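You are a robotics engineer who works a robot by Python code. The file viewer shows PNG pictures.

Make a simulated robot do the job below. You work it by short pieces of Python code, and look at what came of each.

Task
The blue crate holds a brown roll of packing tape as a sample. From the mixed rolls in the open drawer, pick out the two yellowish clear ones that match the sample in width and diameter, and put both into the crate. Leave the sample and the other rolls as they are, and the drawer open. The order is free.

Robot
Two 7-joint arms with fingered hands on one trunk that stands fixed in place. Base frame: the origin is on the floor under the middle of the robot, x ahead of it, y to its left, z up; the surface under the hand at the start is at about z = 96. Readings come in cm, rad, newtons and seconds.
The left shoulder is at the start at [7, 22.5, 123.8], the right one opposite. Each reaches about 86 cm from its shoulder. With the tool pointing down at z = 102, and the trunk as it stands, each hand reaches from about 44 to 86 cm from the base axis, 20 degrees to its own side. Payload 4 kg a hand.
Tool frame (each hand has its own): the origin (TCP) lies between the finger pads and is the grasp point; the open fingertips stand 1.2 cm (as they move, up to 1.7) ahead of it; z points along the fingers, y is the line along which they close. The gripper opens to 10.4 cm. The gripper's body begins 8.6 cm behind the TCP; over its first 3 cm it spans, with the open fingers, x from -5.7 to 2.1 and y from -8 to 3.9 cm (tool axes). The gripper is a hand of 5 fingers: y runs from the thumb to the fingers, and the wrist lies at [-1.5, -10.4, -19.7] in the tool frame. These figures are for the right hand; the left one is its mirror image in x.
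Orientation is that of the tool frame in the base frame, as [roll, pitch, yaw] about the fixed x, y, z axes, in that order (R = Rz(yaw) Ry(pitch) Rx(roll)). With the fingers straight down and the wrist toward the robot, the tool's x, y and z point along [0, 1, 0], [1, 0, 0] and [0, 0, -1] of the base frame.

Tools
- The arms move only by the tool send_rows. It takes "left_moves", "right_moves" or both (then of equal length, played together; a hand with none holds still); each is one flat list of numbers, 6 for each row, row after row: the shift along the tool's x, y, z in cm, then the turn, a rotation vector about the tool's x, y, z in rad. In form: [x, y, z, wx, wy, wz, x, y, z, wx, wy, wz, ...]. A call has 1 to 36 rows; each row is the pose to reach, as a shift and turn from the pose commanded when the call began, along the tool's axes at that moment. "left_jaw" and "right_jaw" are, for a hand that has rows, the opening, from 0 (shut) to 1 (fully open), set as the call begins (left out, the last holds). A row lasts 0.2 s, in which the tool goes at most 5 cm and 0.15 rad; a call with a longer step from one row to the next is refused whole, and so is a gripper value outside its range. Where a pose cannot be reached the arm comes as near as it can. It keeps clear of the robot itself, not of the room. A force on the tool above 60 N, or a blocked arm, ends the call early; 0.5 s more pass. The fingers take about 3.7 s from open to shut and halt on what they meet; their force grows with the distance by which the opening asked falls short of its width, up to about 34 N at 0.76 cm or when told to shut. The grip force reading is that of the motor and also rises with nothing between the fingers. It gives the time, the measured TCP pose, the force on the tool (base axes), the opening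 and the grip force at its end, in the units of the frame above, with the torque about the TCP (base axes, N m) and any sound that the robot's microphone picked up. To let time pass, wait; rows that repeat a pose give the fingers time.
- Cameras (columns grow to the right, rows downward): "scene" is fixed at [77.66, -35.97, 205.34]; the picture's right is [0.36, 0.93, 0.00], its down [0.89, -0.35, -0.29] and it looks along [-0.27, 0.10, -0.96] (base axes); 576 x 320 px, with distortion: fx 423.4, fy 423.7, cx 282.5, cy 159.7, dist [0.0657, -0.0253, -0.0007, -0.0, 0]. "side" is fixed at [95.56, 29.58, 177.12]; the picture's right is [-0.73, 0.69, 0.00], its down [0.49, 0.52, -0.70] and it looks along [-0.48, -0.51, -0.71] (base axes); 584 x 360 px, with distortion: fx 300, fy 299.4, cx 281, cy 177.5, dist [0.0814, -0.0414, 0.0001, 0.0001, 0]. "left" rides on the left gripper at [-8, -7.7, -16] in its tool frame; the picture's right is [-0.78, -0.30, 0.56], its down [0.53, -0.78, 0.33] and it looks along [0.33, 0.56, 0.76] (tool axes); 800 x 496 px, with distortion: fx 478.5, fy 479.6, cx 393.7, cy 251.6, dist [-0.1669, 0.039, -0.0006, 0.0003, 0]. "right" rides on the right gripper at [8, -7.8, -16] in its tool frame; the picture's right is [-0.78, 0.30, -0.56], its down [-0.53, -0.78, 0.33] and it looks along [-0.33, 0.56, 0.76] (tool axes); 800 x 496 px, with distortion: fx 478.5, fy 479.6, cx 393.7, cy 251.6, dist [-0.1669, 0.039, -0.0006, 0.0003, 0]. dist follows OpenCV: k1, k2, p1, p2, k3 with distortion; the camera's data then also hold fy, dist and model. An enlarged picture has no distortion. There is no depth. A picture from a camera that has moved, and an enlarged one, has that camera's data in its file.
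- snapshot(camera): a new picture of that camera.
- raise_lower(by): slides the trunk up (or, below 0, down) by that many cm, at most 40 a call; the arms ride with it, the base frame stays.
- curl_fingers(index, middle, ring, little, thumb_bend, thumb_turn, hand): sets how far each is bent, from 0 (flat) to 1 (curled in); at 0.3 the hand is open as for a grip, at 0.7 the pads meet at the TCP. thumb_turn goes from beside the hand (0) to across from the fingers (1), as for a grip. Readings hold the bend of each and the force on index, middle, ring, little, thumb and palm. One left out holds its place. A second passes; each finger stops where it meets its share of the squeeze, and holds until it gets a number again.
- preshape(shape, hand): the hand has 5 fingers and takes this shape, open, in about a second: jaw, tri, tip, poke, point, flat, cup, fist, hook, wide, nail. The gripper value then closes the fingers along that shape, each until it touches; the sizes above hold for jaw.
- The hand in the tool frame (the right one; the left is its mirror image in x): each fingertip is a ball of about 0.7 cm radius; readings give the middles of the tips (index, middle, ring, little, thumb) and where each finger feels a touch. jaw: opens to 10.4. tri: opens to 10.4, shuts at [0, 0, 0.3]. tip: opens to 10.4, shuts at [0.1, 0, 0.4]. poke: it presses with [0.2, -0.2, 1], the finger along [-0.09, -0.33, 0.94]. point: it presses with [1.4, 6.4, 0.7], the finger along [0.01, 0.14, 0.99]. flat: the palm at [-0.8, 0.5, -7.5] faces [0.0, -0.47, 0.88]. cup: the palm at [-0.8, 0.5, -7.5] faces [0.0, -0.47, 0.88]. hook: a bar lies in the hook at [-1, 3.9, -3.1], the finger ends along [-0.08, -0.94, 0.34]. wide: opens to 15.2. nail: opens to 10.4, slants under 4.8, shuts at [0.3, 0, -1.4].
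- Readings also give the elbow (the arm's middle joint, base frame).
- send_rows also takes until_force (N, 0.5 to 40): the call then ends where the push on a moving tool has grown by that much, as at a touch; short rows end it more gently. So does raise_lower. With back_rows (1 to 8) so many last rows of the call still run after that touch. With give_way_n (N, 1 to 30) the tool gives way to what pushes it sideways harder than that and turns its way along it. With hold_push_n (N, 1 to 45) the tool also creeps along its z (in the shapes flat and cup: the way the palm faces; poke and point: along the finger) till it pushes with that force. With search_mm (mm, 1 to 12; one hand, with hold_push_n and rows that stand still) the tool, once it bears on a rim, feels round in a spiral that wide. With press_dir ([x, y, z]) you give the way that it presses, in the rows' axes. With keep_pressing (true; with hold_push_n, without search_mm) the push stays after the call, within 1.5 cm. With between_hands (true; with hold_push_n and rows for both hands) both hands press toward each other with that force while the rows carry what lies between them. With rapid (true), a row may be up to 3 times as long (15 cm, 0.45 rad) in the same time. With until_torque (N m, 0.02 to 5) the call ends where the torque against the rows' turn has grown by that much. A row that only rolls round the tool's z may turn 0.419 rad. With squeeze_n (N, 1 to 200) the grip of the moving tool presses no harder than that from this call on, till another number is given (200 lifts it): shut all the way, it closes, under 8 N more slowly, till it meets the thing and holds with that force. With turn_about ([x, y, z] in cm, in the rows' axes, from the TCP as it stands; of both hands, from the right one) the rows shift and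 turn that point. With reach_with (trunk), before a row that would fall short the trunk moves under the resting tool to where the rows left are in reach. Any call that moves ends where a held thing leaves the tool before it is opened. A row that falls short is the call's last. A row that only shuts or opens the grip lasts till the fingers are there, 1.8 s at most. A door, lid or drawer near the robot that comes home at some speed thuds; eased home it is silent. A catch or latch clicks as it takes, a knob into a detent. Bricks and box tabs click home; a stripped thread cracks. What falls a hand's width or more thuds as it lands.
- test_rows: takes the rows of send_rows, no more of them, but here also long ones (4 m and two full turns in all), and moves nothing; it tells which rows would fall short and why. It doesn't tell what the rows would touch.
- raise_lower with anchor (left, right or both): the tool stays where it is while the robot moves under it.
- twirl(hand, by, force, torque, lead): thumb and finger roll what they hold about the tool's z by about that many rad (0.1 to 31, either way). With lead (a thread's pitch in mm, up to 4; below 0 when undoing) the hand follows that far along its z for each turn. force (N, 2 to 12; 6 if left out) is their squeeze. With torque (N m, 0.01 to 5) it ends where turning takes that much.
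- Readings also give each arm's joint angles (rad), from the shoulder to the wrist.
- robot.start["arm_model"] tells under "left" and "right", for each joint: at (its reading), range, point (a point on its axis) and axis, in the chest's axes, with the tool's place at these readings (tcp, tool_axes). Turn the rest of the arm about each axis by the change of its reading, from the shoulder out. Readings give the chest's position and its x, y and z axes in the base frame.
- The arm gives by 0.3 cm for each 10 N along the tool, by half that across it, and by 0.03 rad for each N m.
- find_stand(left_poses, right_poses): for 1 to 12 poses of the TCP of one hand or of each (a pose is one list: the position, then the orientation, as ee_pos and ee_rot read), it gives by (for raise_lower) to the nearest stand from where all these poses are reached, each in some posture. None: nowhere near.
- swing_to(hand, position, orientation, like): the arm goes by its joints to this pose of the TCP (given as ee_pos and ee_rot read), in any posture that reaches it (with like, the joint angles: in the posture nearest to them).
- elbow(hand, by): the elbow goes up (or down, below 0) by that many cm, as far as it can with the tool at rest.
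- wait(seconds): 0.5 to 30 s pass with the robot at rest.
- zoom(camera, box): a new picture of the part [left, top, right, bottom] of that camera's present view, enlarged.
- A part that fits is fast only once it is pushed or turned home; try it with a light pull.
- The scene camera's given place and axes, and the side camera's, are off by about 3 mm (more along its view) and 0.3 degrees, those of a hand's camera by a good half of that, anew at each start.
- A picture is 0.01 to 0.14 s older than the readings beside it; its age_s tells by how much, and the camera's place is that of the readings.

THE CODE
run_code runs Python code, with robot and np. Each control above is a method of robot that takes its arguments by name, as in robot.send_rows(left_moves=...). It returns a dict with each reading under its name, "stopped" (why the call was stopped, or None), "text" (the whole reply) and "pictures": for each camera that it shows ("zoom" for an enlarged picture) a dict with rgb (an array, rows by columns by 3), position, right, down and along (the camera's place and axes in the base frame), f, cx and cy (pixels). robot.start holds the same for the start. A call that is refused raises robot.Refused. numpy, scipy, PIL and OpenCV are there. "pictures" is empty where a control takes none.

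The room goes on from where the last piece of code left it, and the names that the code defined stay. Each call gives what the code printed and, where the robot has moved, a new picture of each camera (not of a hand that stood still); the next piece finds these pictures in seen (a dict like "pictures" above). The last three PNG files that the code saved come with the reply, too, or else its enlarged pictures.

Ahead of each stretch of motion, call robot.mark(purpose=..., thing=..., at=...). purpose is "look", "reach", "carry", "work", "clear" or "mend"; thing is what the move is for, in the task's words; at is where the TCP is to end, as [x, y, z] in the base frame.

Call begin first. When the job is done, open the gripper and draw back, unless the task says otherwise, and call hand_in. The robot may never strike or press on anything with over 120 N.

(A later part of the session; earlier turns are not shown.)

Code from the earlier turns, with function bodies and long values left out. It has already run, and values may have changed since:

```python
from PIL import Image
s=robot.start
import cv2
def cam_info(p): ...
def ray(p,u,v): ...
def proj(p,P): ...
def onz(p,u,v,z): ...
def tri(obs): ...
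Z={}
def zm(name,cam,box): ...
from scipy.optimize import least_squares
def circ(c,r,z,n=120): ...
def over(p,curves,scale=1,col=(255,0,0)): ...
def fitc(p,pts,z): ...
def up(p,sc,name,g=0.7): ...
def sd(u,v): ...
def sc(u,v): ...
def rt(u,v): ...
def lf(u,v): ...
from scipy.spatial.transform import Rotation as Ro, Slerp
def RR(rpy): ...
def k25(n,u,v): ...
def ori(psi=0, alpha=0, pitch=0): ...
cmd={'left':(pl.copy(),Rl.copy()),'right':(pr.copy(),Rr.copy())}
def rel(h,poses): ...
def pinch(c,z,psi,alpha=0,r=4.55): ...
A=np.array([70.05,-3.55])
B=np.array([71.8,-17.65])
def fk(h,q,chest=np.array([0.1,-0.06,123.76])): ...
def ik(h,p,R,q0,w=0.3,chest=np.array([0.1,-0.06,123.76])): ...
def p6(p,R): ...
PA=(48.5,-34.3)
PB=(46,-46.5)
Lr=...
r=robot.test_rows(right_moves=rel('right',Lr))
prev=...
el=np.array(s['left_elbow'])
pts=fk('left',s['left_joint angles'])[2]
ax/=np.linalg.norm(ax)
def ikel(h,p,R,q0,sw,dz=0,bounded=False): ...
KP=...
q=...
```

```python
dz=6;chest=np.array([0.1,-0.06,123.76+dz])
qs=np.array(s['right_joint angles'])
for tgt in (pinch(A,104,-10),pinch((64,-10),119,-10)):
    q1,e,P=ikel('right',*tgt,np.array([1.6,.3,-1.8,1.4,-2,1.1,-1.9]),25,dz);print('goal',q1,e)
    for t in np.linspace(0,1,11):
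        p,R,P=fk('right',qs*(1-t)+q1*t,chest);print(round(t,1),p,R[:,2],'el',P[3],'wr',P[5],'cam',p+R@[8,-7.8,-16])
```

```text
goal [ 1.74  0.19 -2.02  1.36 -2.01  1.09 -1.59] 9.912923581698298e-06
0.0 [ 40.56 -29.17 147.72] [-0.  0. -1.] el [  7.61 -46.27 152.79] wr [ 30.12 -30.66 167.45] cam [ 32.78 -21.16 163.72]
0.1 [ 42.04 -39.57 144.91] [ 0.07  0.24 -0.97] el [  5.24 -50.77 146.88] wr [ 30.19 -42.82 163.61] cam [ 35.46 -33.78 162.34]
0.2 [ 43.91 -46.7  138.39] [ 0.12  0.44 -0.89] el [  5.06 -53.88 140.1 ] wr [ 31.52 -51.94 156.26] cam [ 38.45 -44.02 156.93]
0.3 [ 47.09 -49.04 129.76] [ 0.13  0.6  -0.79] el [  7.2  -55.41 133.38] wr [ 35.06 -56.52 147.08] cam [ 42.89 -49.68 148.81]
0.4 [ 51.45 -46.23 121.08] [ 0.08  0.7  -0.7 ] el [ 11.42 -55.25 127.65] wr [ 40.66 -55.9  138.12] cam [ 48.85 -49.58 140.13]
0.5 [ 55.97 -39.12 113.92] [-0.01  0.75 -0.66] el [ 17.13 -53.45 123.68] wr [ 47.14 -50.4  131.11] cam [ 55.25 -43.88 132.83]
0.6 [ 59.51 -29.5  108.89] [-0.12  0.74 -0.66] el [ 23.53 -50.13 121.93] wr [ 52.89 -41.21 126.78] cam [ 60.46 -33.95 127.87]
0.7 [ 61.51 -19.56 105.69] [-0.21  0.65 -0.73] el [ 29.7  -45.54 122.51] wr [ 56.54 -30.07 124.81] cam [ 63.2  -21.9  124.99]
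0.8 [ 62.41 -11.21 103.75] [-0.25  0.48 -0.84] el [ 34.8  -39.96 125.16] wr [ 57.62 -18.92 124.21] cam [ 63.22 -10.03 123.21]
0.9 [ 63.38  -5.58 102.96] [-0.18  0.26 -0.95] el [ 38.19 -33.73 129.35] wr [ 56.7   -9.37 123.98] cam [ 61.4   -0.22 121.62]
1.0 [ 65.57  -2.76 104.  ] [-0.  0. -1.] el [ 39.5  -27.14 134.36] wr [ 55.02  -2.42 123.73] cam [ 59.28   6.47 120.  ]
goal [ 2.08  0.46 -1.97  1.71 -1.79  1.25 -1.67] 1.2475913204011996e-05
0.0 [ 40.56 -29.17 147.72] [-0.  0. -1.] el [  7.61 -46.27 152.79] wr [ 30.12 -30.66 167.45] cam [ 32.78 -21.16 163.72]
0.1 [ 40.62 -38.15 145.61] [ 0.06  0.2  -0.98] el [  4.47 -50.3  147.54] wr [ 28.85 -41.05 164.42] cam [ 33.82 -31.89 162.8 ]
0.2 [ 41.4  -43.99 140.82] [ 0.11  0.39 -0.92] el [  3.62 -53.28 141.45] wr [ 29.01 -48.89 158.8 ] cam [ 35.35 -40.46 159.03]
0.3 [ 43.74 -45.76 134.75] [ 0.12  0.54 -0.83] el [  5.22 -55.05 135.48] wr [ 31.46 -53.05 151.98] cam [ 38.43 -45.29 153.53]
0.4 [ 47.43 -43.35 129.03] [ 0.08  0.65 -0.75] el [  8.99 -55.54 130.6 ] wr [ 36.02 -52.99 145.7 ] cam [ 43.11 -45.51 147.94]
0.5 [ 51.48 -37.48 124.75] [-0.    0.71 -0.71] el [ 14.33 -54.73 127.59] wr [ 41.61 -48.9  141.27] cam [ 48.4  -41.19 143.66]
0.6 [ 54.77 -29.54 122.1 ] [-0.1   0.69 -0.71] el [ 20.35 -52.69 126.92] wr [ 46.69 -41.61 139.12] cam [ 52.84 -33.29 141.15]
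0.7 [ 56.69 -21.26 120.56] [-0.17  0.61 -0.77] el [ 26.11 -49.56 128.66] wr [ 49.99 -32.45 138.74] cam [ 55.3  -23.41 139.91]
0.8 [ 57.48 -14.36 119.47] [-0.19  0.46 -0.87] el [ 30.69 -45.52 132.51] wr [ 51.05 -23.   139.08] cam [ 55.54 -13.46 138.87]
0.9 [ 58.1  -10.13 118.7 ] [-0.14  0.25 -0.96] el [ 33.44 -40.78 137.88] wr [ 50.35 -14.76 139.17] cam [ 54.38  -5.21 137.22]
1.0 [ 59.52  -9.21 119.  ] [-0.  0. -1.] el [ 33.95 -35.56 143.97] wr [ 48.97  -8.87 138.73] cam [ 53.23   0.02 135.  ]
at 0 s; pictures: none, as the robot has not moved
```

```python
def show(r,h='right'):
    print('stopped',r['stopped'],'t',r.get('time_s'),'chest',r.get('chest position'))
    for k,v in r.items():
        if k.startswith(h):print(' ',k,v)
        elif not k.startswith(('left','right','chest')) and k not in('text','pictures','stopped','time_s'):print(' ',k,v)
gA=pinch(A,88.7,-10)
robot.mark(purpose='reach',thing='the free yellowish clear roll in the drawer',at=[float(x) for x in gA[0]])
r=robot.raise_lower(by=6)
r=robot.preshape(shape='tri',hand='right')
tgt=pinch((64,-11),121,-10)
q1,e,P=ikel('right',*tgt,np.array([1.9,.4,-1.9,1.6,-1.8,1.2,-1.7]),25,6)
pp=p6(*tgt)
r=robot.swing_to(hand='right',position=pp[:3],orientation=pp[3:],like=[float(x) for x in q1]);show(r);print(pp,q1)
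cmd['right']=tgt
```

```text
stopped None t 6.9 chest [0.06, -0.13, 129.7]
  right_ee_pos [59.52, -10.15, 121.06]
  right_ee_rot [3.141, -0.001, 1.4]
  right_wrist_force [0.4, 0.0, 0.5]
  right_moment [-0.02, 0.01, 0.0]
  right_gripper_width 10.23
  right_finger_force 0.2
  right_shape tri
  right_bend [0.31, 0.3, 0.95, 0.96, 0.3, 0.97]
  right_finger forces [0.0, 0.0, 0.0, 0.0, 0.0, 0.1]
  right_fingertips [[0.77, 5.82, 0.27], [-0.95, 5.97, 0.44], [-2.54, -0.68, -5.51], [-3.73, -0.76, -6.13], [-0.02, -5.99, 0.18]]
  right_joint angles [2.087, 0.496, -1.918, 1.705, -1.775, 1.283, -1.733]
  right_elbow [33.56, -36.26, 143.87]
  trunk travel left (down, up) [-79.3, 14.7]
[59.519124723794455, -10.209900791615468, 121.0, 3.141592653589793, 0.0, 1.3962634015954638] [ 2.12  0.48 -1.97  1.71 -1.75  1.25 -1.72]
at 7 s; pictures: scene, right, left, side
```

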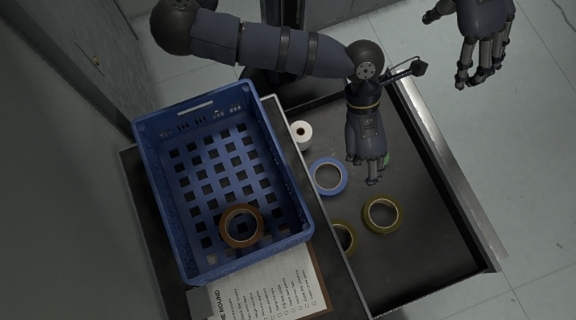

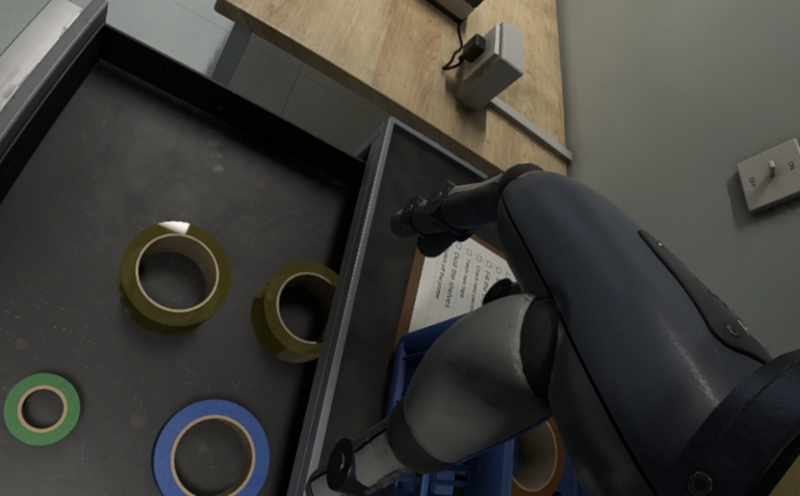

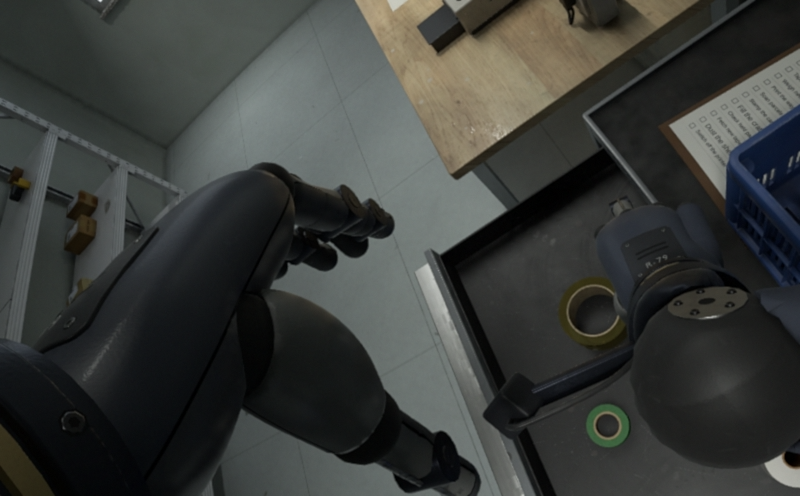

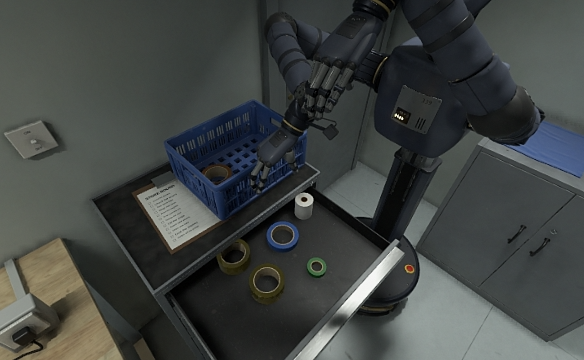

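```python
P1=dict(seen)
zm('r1_y','right',[105,205,365,375]);zm('s1_h','side',[240,130,320,200]);zm('c1_h','scene',[335,115,400,190])
cs=[circ(c,r,z) for c in(A,B) for r,z in((5.35,90.7),(3.8,90.7),(5.35,85.9))]+[np.c_[np.linspace(55,90,100),np.full(100,-19.1),np.full(100,z)] for z in(97.4,93.8)]
Image.fromarray(over(Z['r1_y'],cs,2)).save('a.png');up(Z['s1_h'],2.5,'b.png',.55);up(Z['c1_h'],2.5,'c.png',.55)
PA=(49.5,-46.8);PB=(49.2,-34.3)
Lr=[pinch(A,99,-10),pinch(A,88.7,-10),pinch(A,99,-10),pinch((62,-14),119,-10),pinch((52,-36),119,-10),pinch(PA,108,-10),pinch(PA,100.1,-10),pinch((50,-42),118,-10),pinch((62,-14),117,-50),pinch(B+[0,3],101,-80,-18),pinch(B,88.8,-80,-18),pinch(B+[-3,7],90,-65,-18),pinch((62,-14),119,-30,-18),pinch(PB,119,0,-18),pinch(PB,100.4,0,-18)]
r=robot.test_rows(right_moves=rel('right',Lr));print(r['text'])
```

```text
every row is in reach
right fingertips at the last pose, as now bent (base frame): [[50.4, -33.4, 100.4], [50.5, -35.0, 99.7], [43.9, -38.4, 104.9], [43.8, -39.7, 105.1], [38.6, -34.2, 100.2]]
at 7 s; pictures: scene, side, a.png, b.png, c.png
```

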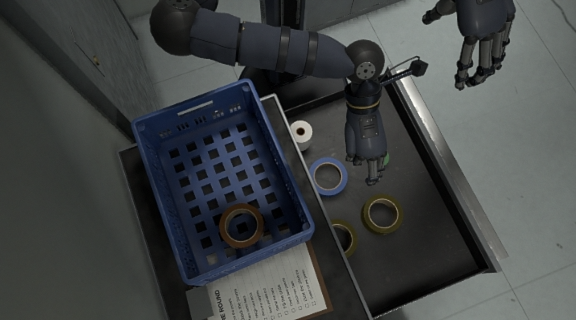

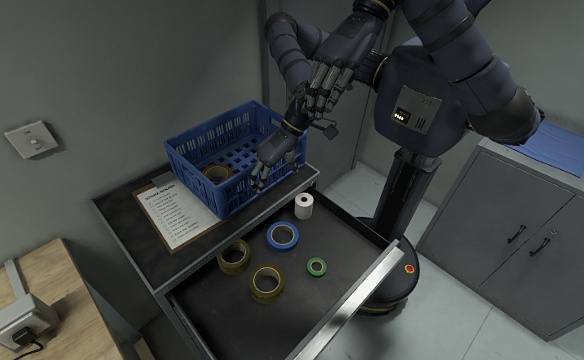

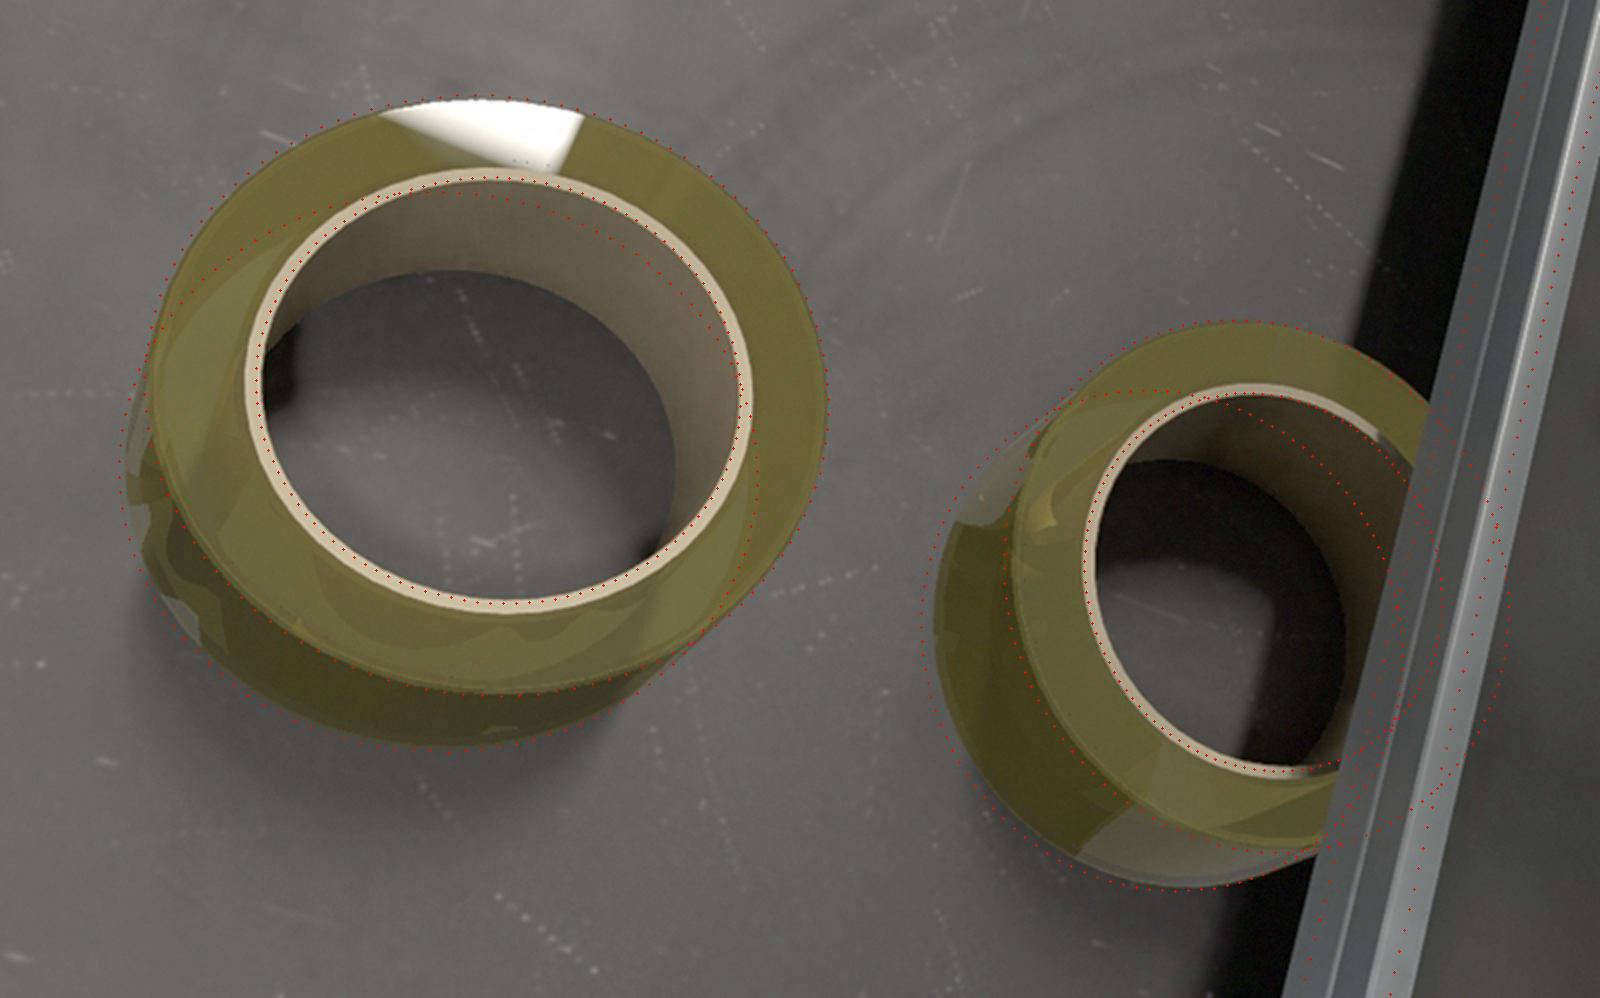

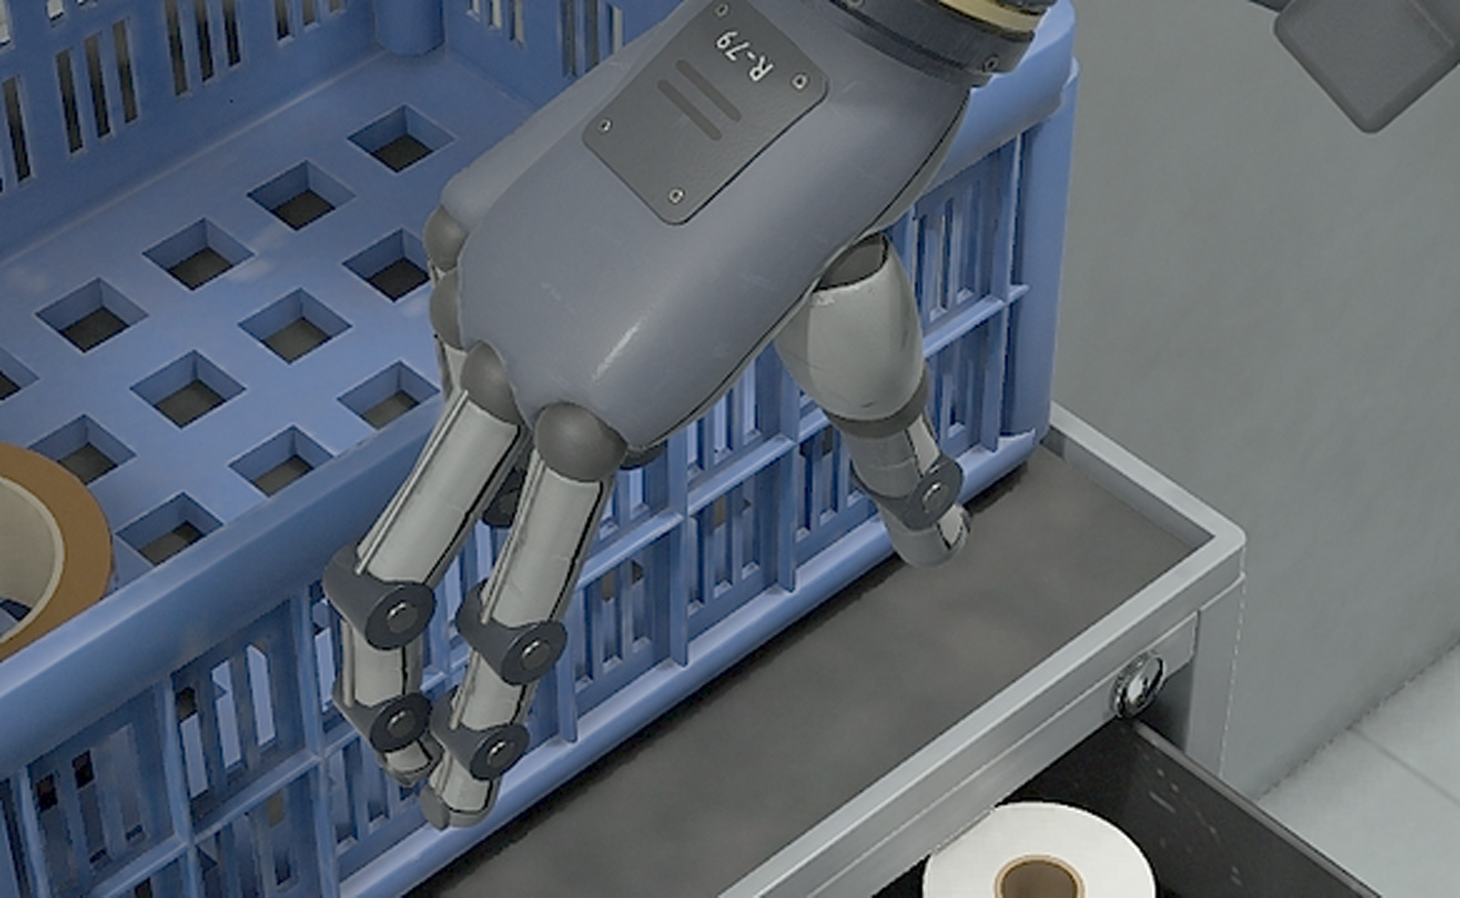

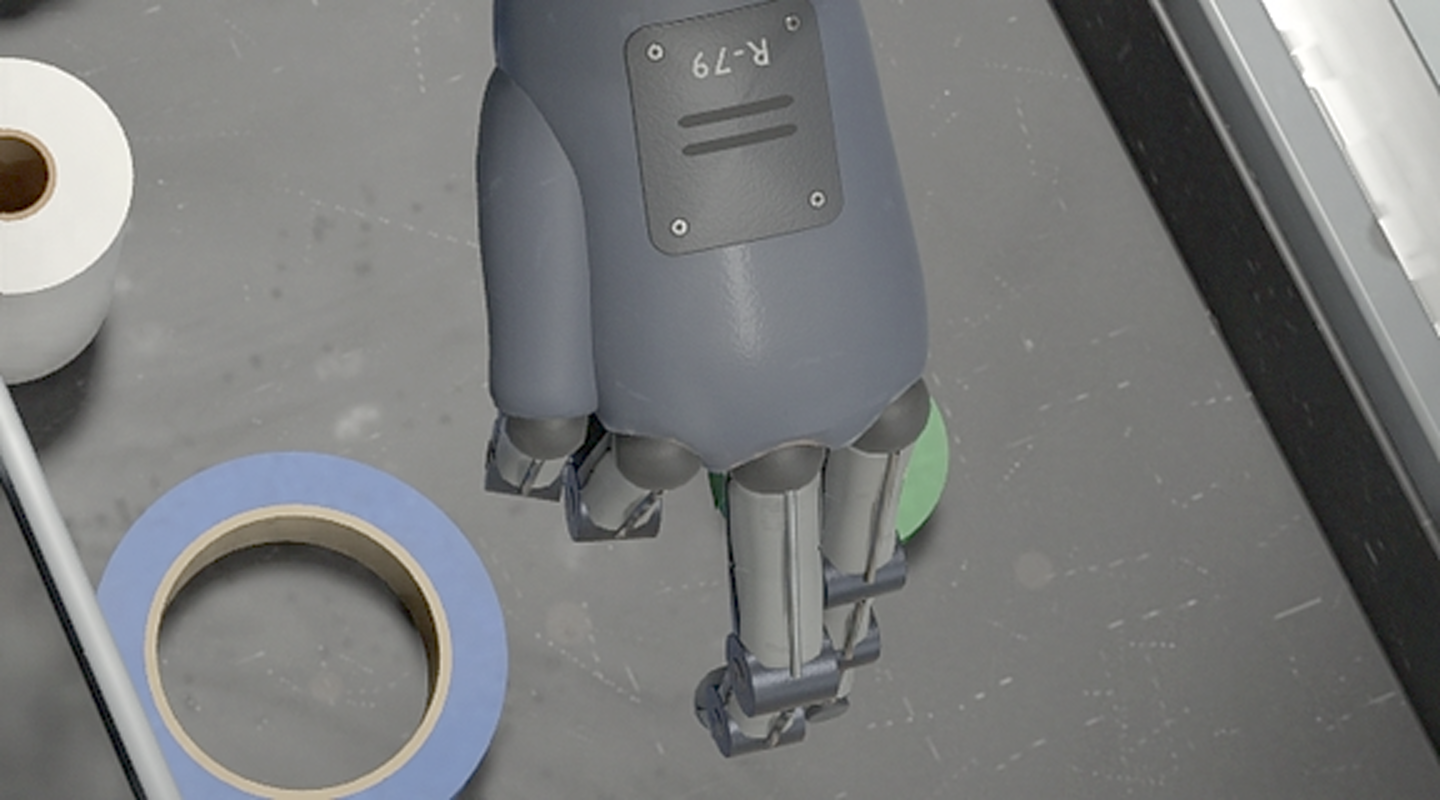

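```python
from scipy.ndimage import gaussian_filter1d
def plan(way,h='right',v=3.2,w=0.11,blend=2.0,nmin=3,ramp=3,start=None):
    W=[start or cmd[h]]+list(way);ps=[];qs_=[];ds=0.05
    for (p0,Ra),(p1,Rb) in zip(W[:-1],W[1:]):
        ang=np.linalg.norm(Ro.from_matrix(Ra.T@Rb).as_rotvec());d=max(np.linalg.norm(p1-p0),ang*v/w)
        n=max(2,int(d/ds));t=np.linspace(0,1,n,endpoint=False)
        ps.append(p0+np.outer(t,p1-p0));qs_.append((Ro.from_matrix(W[0][1].T)*Slerp([0,1],Ro.from_matrix([Ra,Rb]))(t)).as_rotvec())
    X=np.c_[np.vstack(ps),np.vstack(qs_)];X=np.vstack([X,np.r_[W[-1][0],Ro.from_matrix(W[0][1].T@W[-1][1]).as_rotvec()]])
    if blend>0 and len(W)>2:
        m=len(X)-1;Xp=np.vstack([2*X[0]-X[m:0:-1],X,2*X[-1]-X[-2::-1]]);X=gaussian_filter1d(Xp,blend/ds,axis=0)[m:m+len(X)]
    D=(len(X)-1)*ds;n=nmin
    while True:
        i=np.arange(n)+.5;sp=np.minimum(1,np.minimum(i,n-i)/ramp)
        if sp.sum()*v>=D:break
        n+=1
    u=np.cumsum(sp)/sp.sum()*(len(X)-1)
    Y=np.array([np.interp(u,np.arange(len(X)),X[:,j]) for j in range(6)]).T
    out=[(y[:3],W[0][1]@Ro.from_rotvec(y[3:]).as_matrix()) for y in Y];out[-1]=W[-1]
    return out
def go(poses,h='right',jaw=None,**kw):
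    a={h+'_moves':rel(h,poses)}
    if jaw is not None:a[h+'_jaw']=jaw
    r=robot.send_rows(**a,**kw)
    meas=(np.array(r[h+'_ee_pos']),RR(r[h+'_ee_rot']))
    cmd[h]=poses[-1] if not r['stopped'] else meas
    show(r,h);print('  aim',poses[-1][0],'err',meas[0]-poses[-1][0]);return r
r=go(plan([pinch(A,102,-10),pinch(A,95,-10)]),jaw=0.4)
```

```text
stopped None t 9.7 chest [0.04, 0.02, 129.56]
  right_ee_pos [65.55, -2.74, 95.05]
  right_ee_rot [3.141, -0.001, 1.399]
  right_wrist_force [0.2, -0.3, -0.9]
  right_moment [0.0, -0.01, 0.03]
  right_gripper_width 4.1
  right_finger_force 0.1
  right_shape tri
  right_bend [0.54, 0.54, 0.95, 0.96, 0.55, 1.0]
  right_finger forces [0.0, 0.0, 0.1, 0.0, 0.0, 0.0]
  right_fingertips [[0.94, 2.81, 0.42], [-0.84, 2.78, 0.37], [-2.54, -0.68, -5.51], [-3.67, -0.81, -6.18], [0.0, -2.87, 0.26]]
  right_joint angles [1.559, 0.155, -2.054, 1.258, -2.159, 1.011, -1.525]
  right_elbow [40.07, -25.84, 128.31]
  right joints allow a turn about the tool's z of [1.047, -0.698]
  trunk travel left (down, up) [-79.3, 14.7]
  aim [65.57 -2.76 95.  ] err [-0.02  0.02  0.05]
at 10 s; pictures: scene, right, side
```

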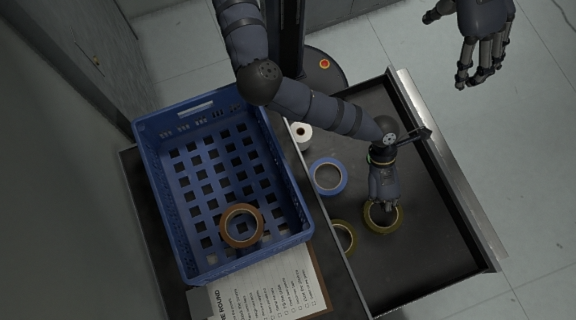

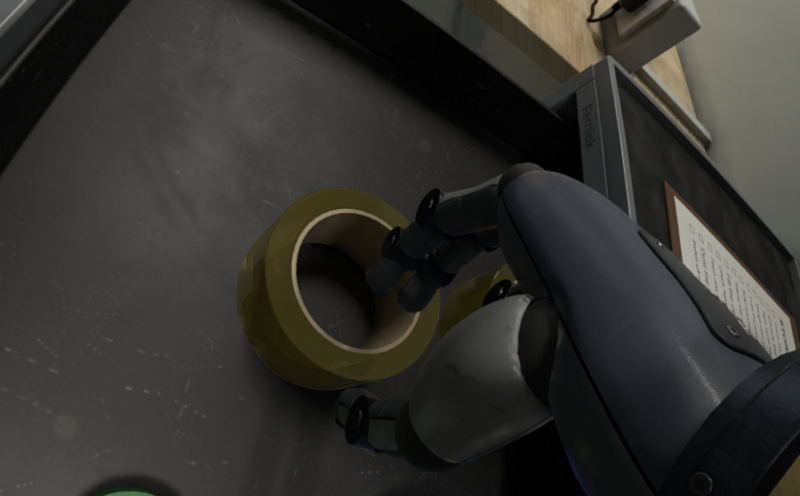

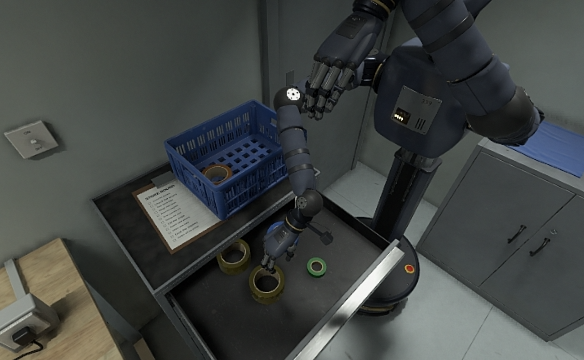

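```python
P2=dict(seen);pose2=(np.array(r['right_ee_pos']),RR(r['right_ee_rot']))
zm('r2','right',[220,150,540,470]);zm('s2_h','side',[240,220,310,305]);zm('c2_h','scene',[355,170,415,240])
cs=[circ(c,r_,z) for c in(A,) for r_,z in((5.35,90.7),(3.8,90.7),(5.35,85.9))]
Image.fromarray(over(Z['r2'],cs,2)).save('a.png');up(Z['s2_h'],2.5,'b.png',.55);up(Z['c2_h'],2.5,'c.png',.55)
print('rim corner',tri([(P2['right'],609,57),(P1['right'],389,118),sd(408,678),rt(597,154)]))
print('beam low',tri([(P2['right'],575,92),(P1['right'],371,145),(Z['side_c'],250,211)]))
```

```text
rim corner (array([ 96.28, -19.  ,  97.12]), [0.16, 0.2, 0.25, 0.16])
beam low (array([ 94.44, -18.88,  93.38]), [0.28, 0.07, 0.25])
at 10 s; pictures: a.png, b.png, c.png
```

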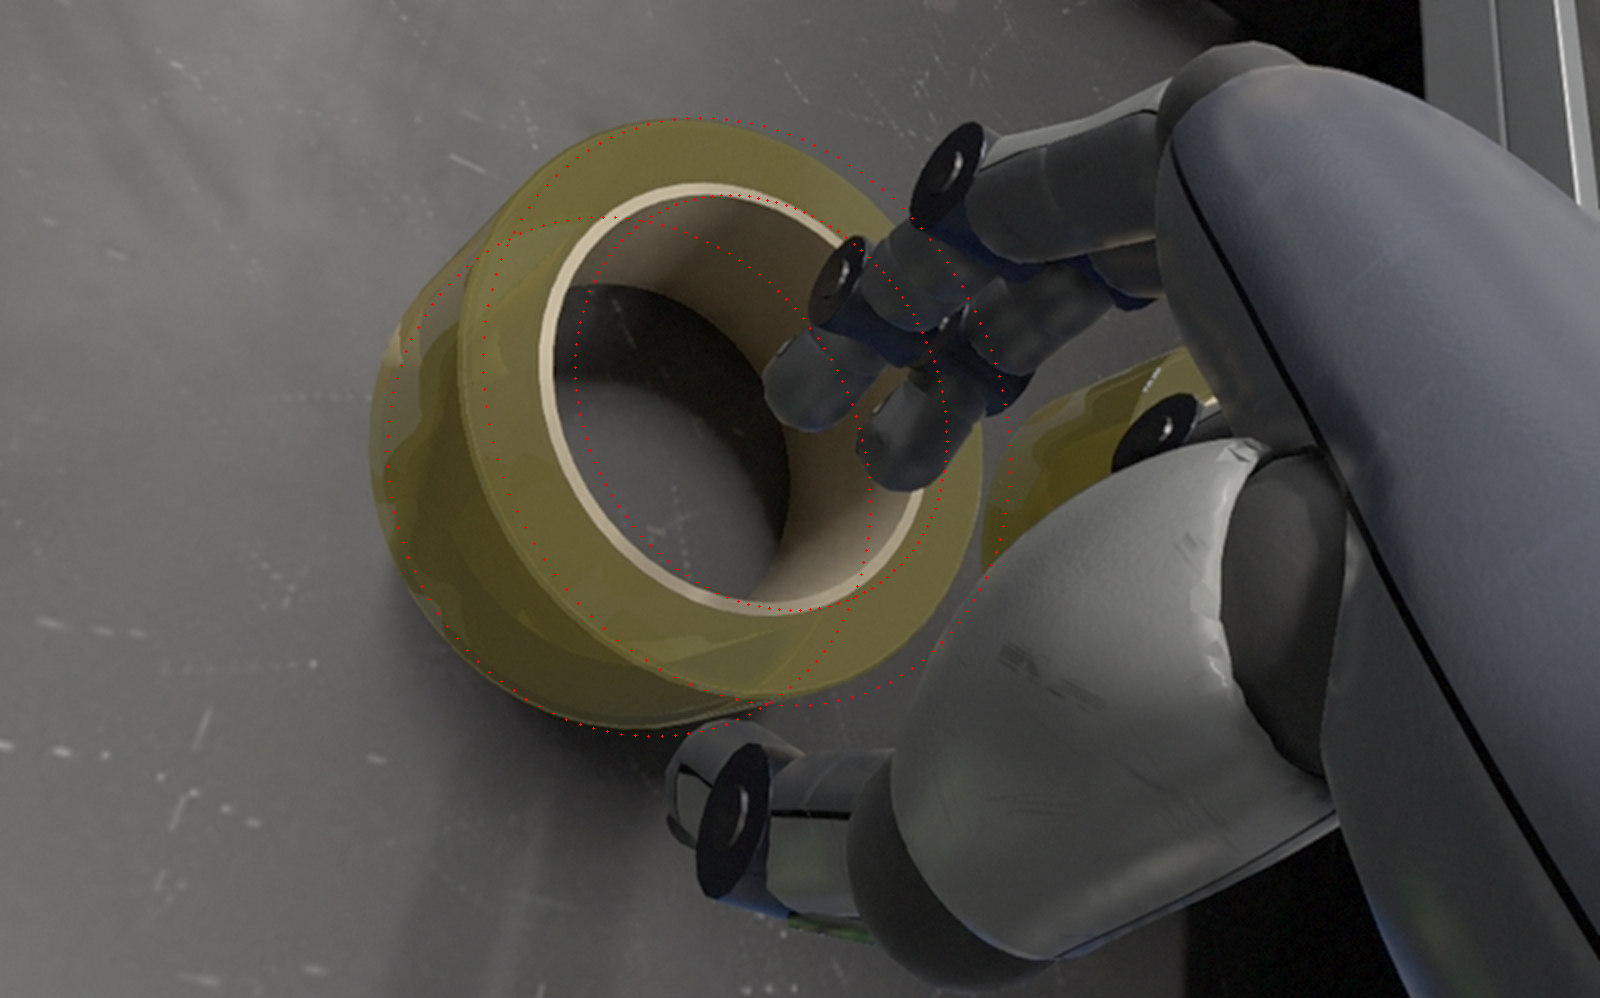

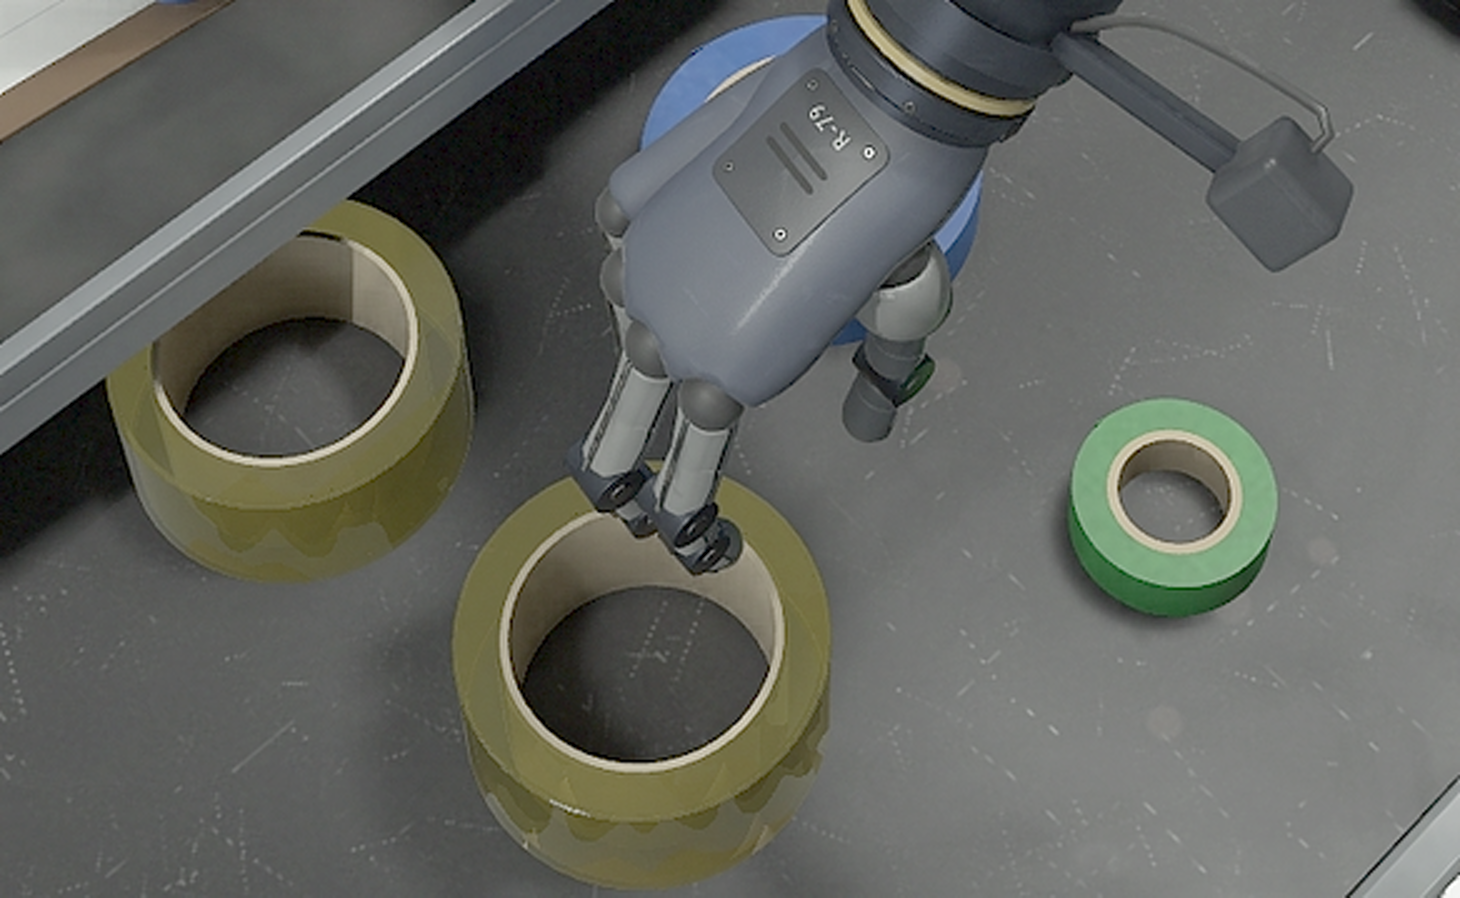

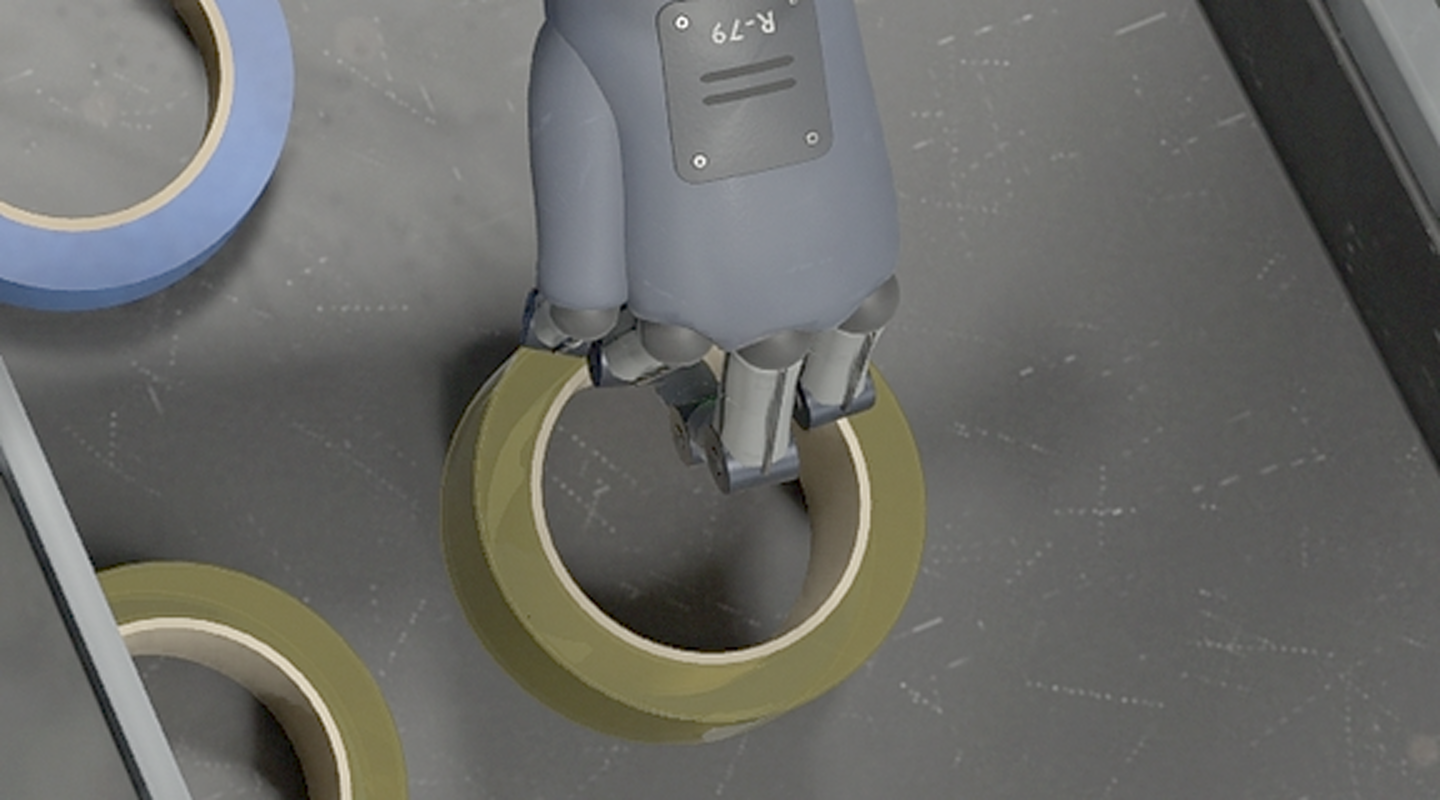

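```python
def ringpts(p,c,z,r0=3.9,half=1.0):
    g=p['rgb'].astype(np.float32);g=np.minimum(g[...,0],g[...,2]*1.4);out=[]
    for t in np.linspace(0,2*np.pi,90,endpoint=False):
        rr=np.linspace(r0-half,r0+half,81);uv=proj(p,np.c_[c[0]+rr*np.cos(t),c[1]+rr*np.sin(t),np.full(81,z)]).astype(np.float32)
        v=cv2.remap(g,uv[:,0][None],uv[:,1][None],cv2.INTER_LINEAR)[0];v=gaussian_filter1d(v,2.5)
        sc_=np.minimum(v[9:-9]-v[:-18],v[9:-9]-v[18:]);i=sc_.argmax()
        if sc_[i]>18:out.append(uv[i+9])
    return np.array(out)
def fitring(views,c,z):
    Rs=[[ray(p,*uv) for uv in ringpts(p,c,z)] for p in views]
    O=np.array([o for R_ in Rs for o,d in R_]);D=np.array([d for R_ in Rs for o,d in R_])
    def f(x):
        P=O+D*((x[2]-O[:,2])/D[:,2])[:,None];return np.linalg.norm(P[:,:2]-x[:2],axis=1)-x[3]
    r=least_squares(f,[*c,z,3.9],loss='cauchy',f_scale=0.1);return r.x,np.median(np.abs(r.fun))
print('A hand',fitring([Z[k] for k in('right_y','r1_y','r2')],A,90.5))
print('A all',fitring([Z[k] for k in('right_y','r1_y','r2','side_y','scene_y','left_y')],A,90.5))
print('B all',fitring([Z[k] for k in('r1_y','side_y','scene_y','left_y')],B,90.5))
def k2(n,u,v):return (Z[n],(u+.5)/2-.5,(v+.5)/2-.5)
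for k,o in {'mPIP':[k25('s2_h',607,478),k25('c2_h',755,465)],'iPIP':[k25('s2_h',682,512),k25('c2_h',835,405)],'iMCP':[k25('s2_h',712,402),k25('c2_h',865,300)],'mMCP':[k25('s2_h',648,348),k25('c2_h',772,335)],'ringPIPside':[k2('r2',1160,430),k25('c2_h',680,352)]}.items():
    X,e=tri(o);print(k,pose2[1].T@(X-pose2[0]),e)
```

```text
A hand (array([70.38, -3.51, 89.77,  3.95]), np.float64(0.0620581628130652))
A all (array([70.05, -3.59, 90.59,  3.88]), np.float64(0.1293484644349241))
B all (array([ 71.91, -17.85,  90.73,   3.9 ]), np.float64(0.07595689234354297))
mPIP [-0.89  4.96 -3.63] [0.02, 0.02]
iPIP [ 1.15  3.97 -3.89] [0.06, 0.06]
iMCP [ 1.04  2.67 -8.29] [0.13, 0.13]
mMCP [-1.14  3.12 -8.34] [0.24, 0.24]
ringPIPside [-1.87  2.22 -3.82] [0.04, 0.04]
at 10 s; pictures: none, as the robot has not moved
```

```python
A=np.array([70.1,-3.45])
gA=pinch(A,88.6,-10)
r=go(plan([gA],v=2.0,ramp=2))
if not r['stopped']:
    r=go([gA],jaw=0.0,squeeze_n=25)
```

```text
stopped None t 11.2 chest [0.05, -0.0, 129.56]
  right_ee_pos [65.73, -2.73, 88.52]
  right_ee_rot [-3.14, 0.0, 1.4]
  right_wrist_force [0.4, -0.5, -0.8]
  right_moment [-0.03, -0.01, 0.01]
  right_gripper_width 4.1
  right_finger_force 0.1
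  right_shape tri
  right_bend [0.54, 0.54, 0.95, 0.96, 0.55, 1.0]
  right_finger forces [0.0, 0.0, 0.0, 0.0, 0.0, 0.0]
  right_fingertips [[0.94, 2.81, 0.42], [-0.84, 2.78, 0.37], [-2.54, -0.68, -5.51], [-3.67, -0.81, -6.18], [0.0, -2.87, 0.26]]
  right_joint angles [1.433, 0.103, -2.094, 1.124, -2.234, 0.927, -1.496]
  right_elbow [39.45, -23.96, 123.67]
  right joints allow a turn about the tool's z of [0.873, -0.698]
  trunk travel left (down, up) [-79.3, 14.7]
  aim [65.62 -2.66 88.6 ] err [ 0.11 -0.07 -0.08]
stopped None t 13.3 chest [0.05, -0.0, 129.56]
  right_ee_pos [65.75, -2.74, 88.52]
  right_ee_rot [3.141, -0.001, 1.398]
  right_wrist_force [0.0, -0.5, -0.8]
  right_mean force [-0.07, -0.08, 0.16]
  right_moment [-0.02, 0.0, 0.01]
  right_gripper_width 0.98
  right_finger_force 17.5
  right_shape tri
  right_bend [0.66, 0.67, 0.98, 0.99, 0.67, 1.0]
  right_finger forces [8.4, 7.7, 0.0, 0.0, 15.6, 0.1]
  right_fingertips [[0.91, 1.25, 0.42], [-0.88, 1.21, 0.33], [-2.52, -0.68, -5.98], [-3.56, -0.81, -6.63], [0.02, -1.09, 0.33]]
  right_touch [[0.98, 0.77, 0.41], [-1.04, 0.81, 0.32], None, None, [-0.01, -0.61, 0.27]]
  right_joint angles [1.433, 0.103, -2.094, 1.124, -2.236, 0.927, -1.492]
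  right_elbow [39.32, -24.41, 123.98]
  right joints allow a turn about the tool's z of [0.873, -0.698]
  trunk travel left (down, up) [-79.3, 14.7]
  aim [65.62 -2.66 88.6 ] err [ 0.13 -0.08 -0.08]
at 13 s; pictures: scene, right, side
```

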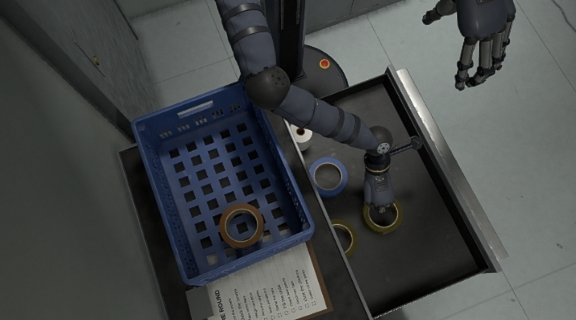

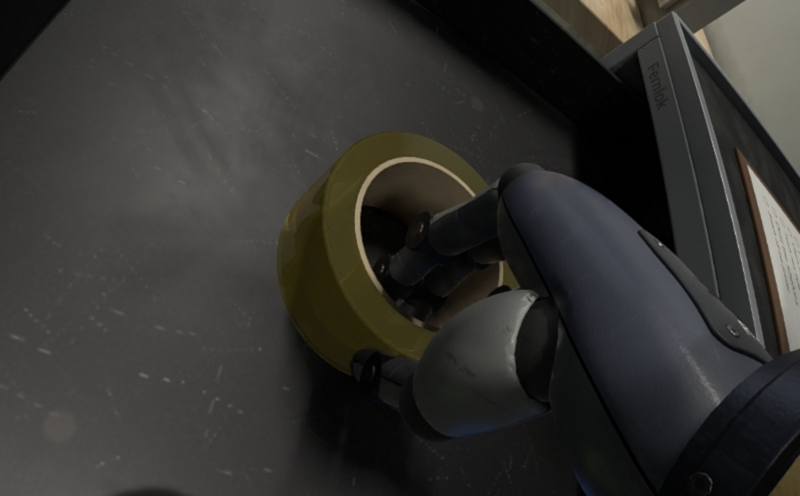

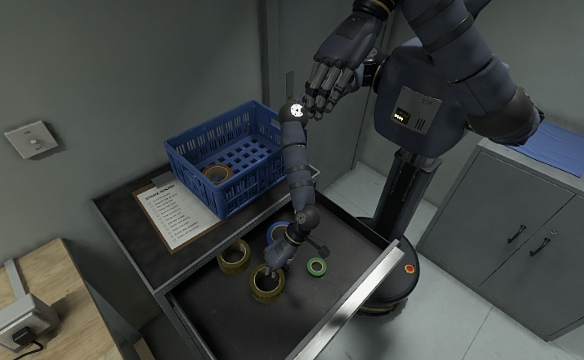

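```python
P3=dict(seen)
robot.mark(purpose='carry',thing='first yellowish clear roll into the blue crate',at=[float(x) for x in pinch(PA,100.0,-10)[0]])
r=go(plan([pinch(A,94,-10)],v=1.8,ramp=2),squeeze_n=200)
zm('s3_h','side',[225,220,310,310]);up(Z['s3_h'],2,'b.png',.55)
```

```text
stopped None t 14.7 chest [0.08, -0.0, 129.56]
  right_ee_pos [65.62, -2.62, 94.02]
  right_ee_rot [-3.139, 0.0, 1.402]
  right_wrist_force [-1.1, -0.1, -2.0]
  right_moment [0.03, 0.12, -0.02]
  right_gripper_width 0.75
  right_finger_force 34.1
  right_shape tri
  right_bend [0.66, 0.66, 1.0, 1.0, 0.67, 1.0]
  right_finger forces [18.6, 17.7, 0.1, 0.0, 32.5, 0.1]
  right_fingertips [[0.99, 1.16, 0.38], [-0.91, 1.18, 0.44], [-2.45, -0.38, -6.42], [-3.7, -0.59, -7.07], [-0.03, -1.03, 0.22]]
  right_touch [[1.1, 0.84, 0.29], [-1.0, 0.91, 0.37], None, None, [-0.07, -0.62, 0.23]]
  right_joint angles [1.539, 0.148, -2.056, 1.236, -2.168, 0.998, -1.529]
  right_elbow [40.08, -25.81, 127.88]
  right joints allow a turn about the tool's z of [1.047, -0.698]
  trunk travel left (down, up) [-79.3, 14.7]
  aim [65.62 -2.66 94.  ] err [0.   0.04 0.02]
at 15 s; pictures: scene, right, side, b.png
```

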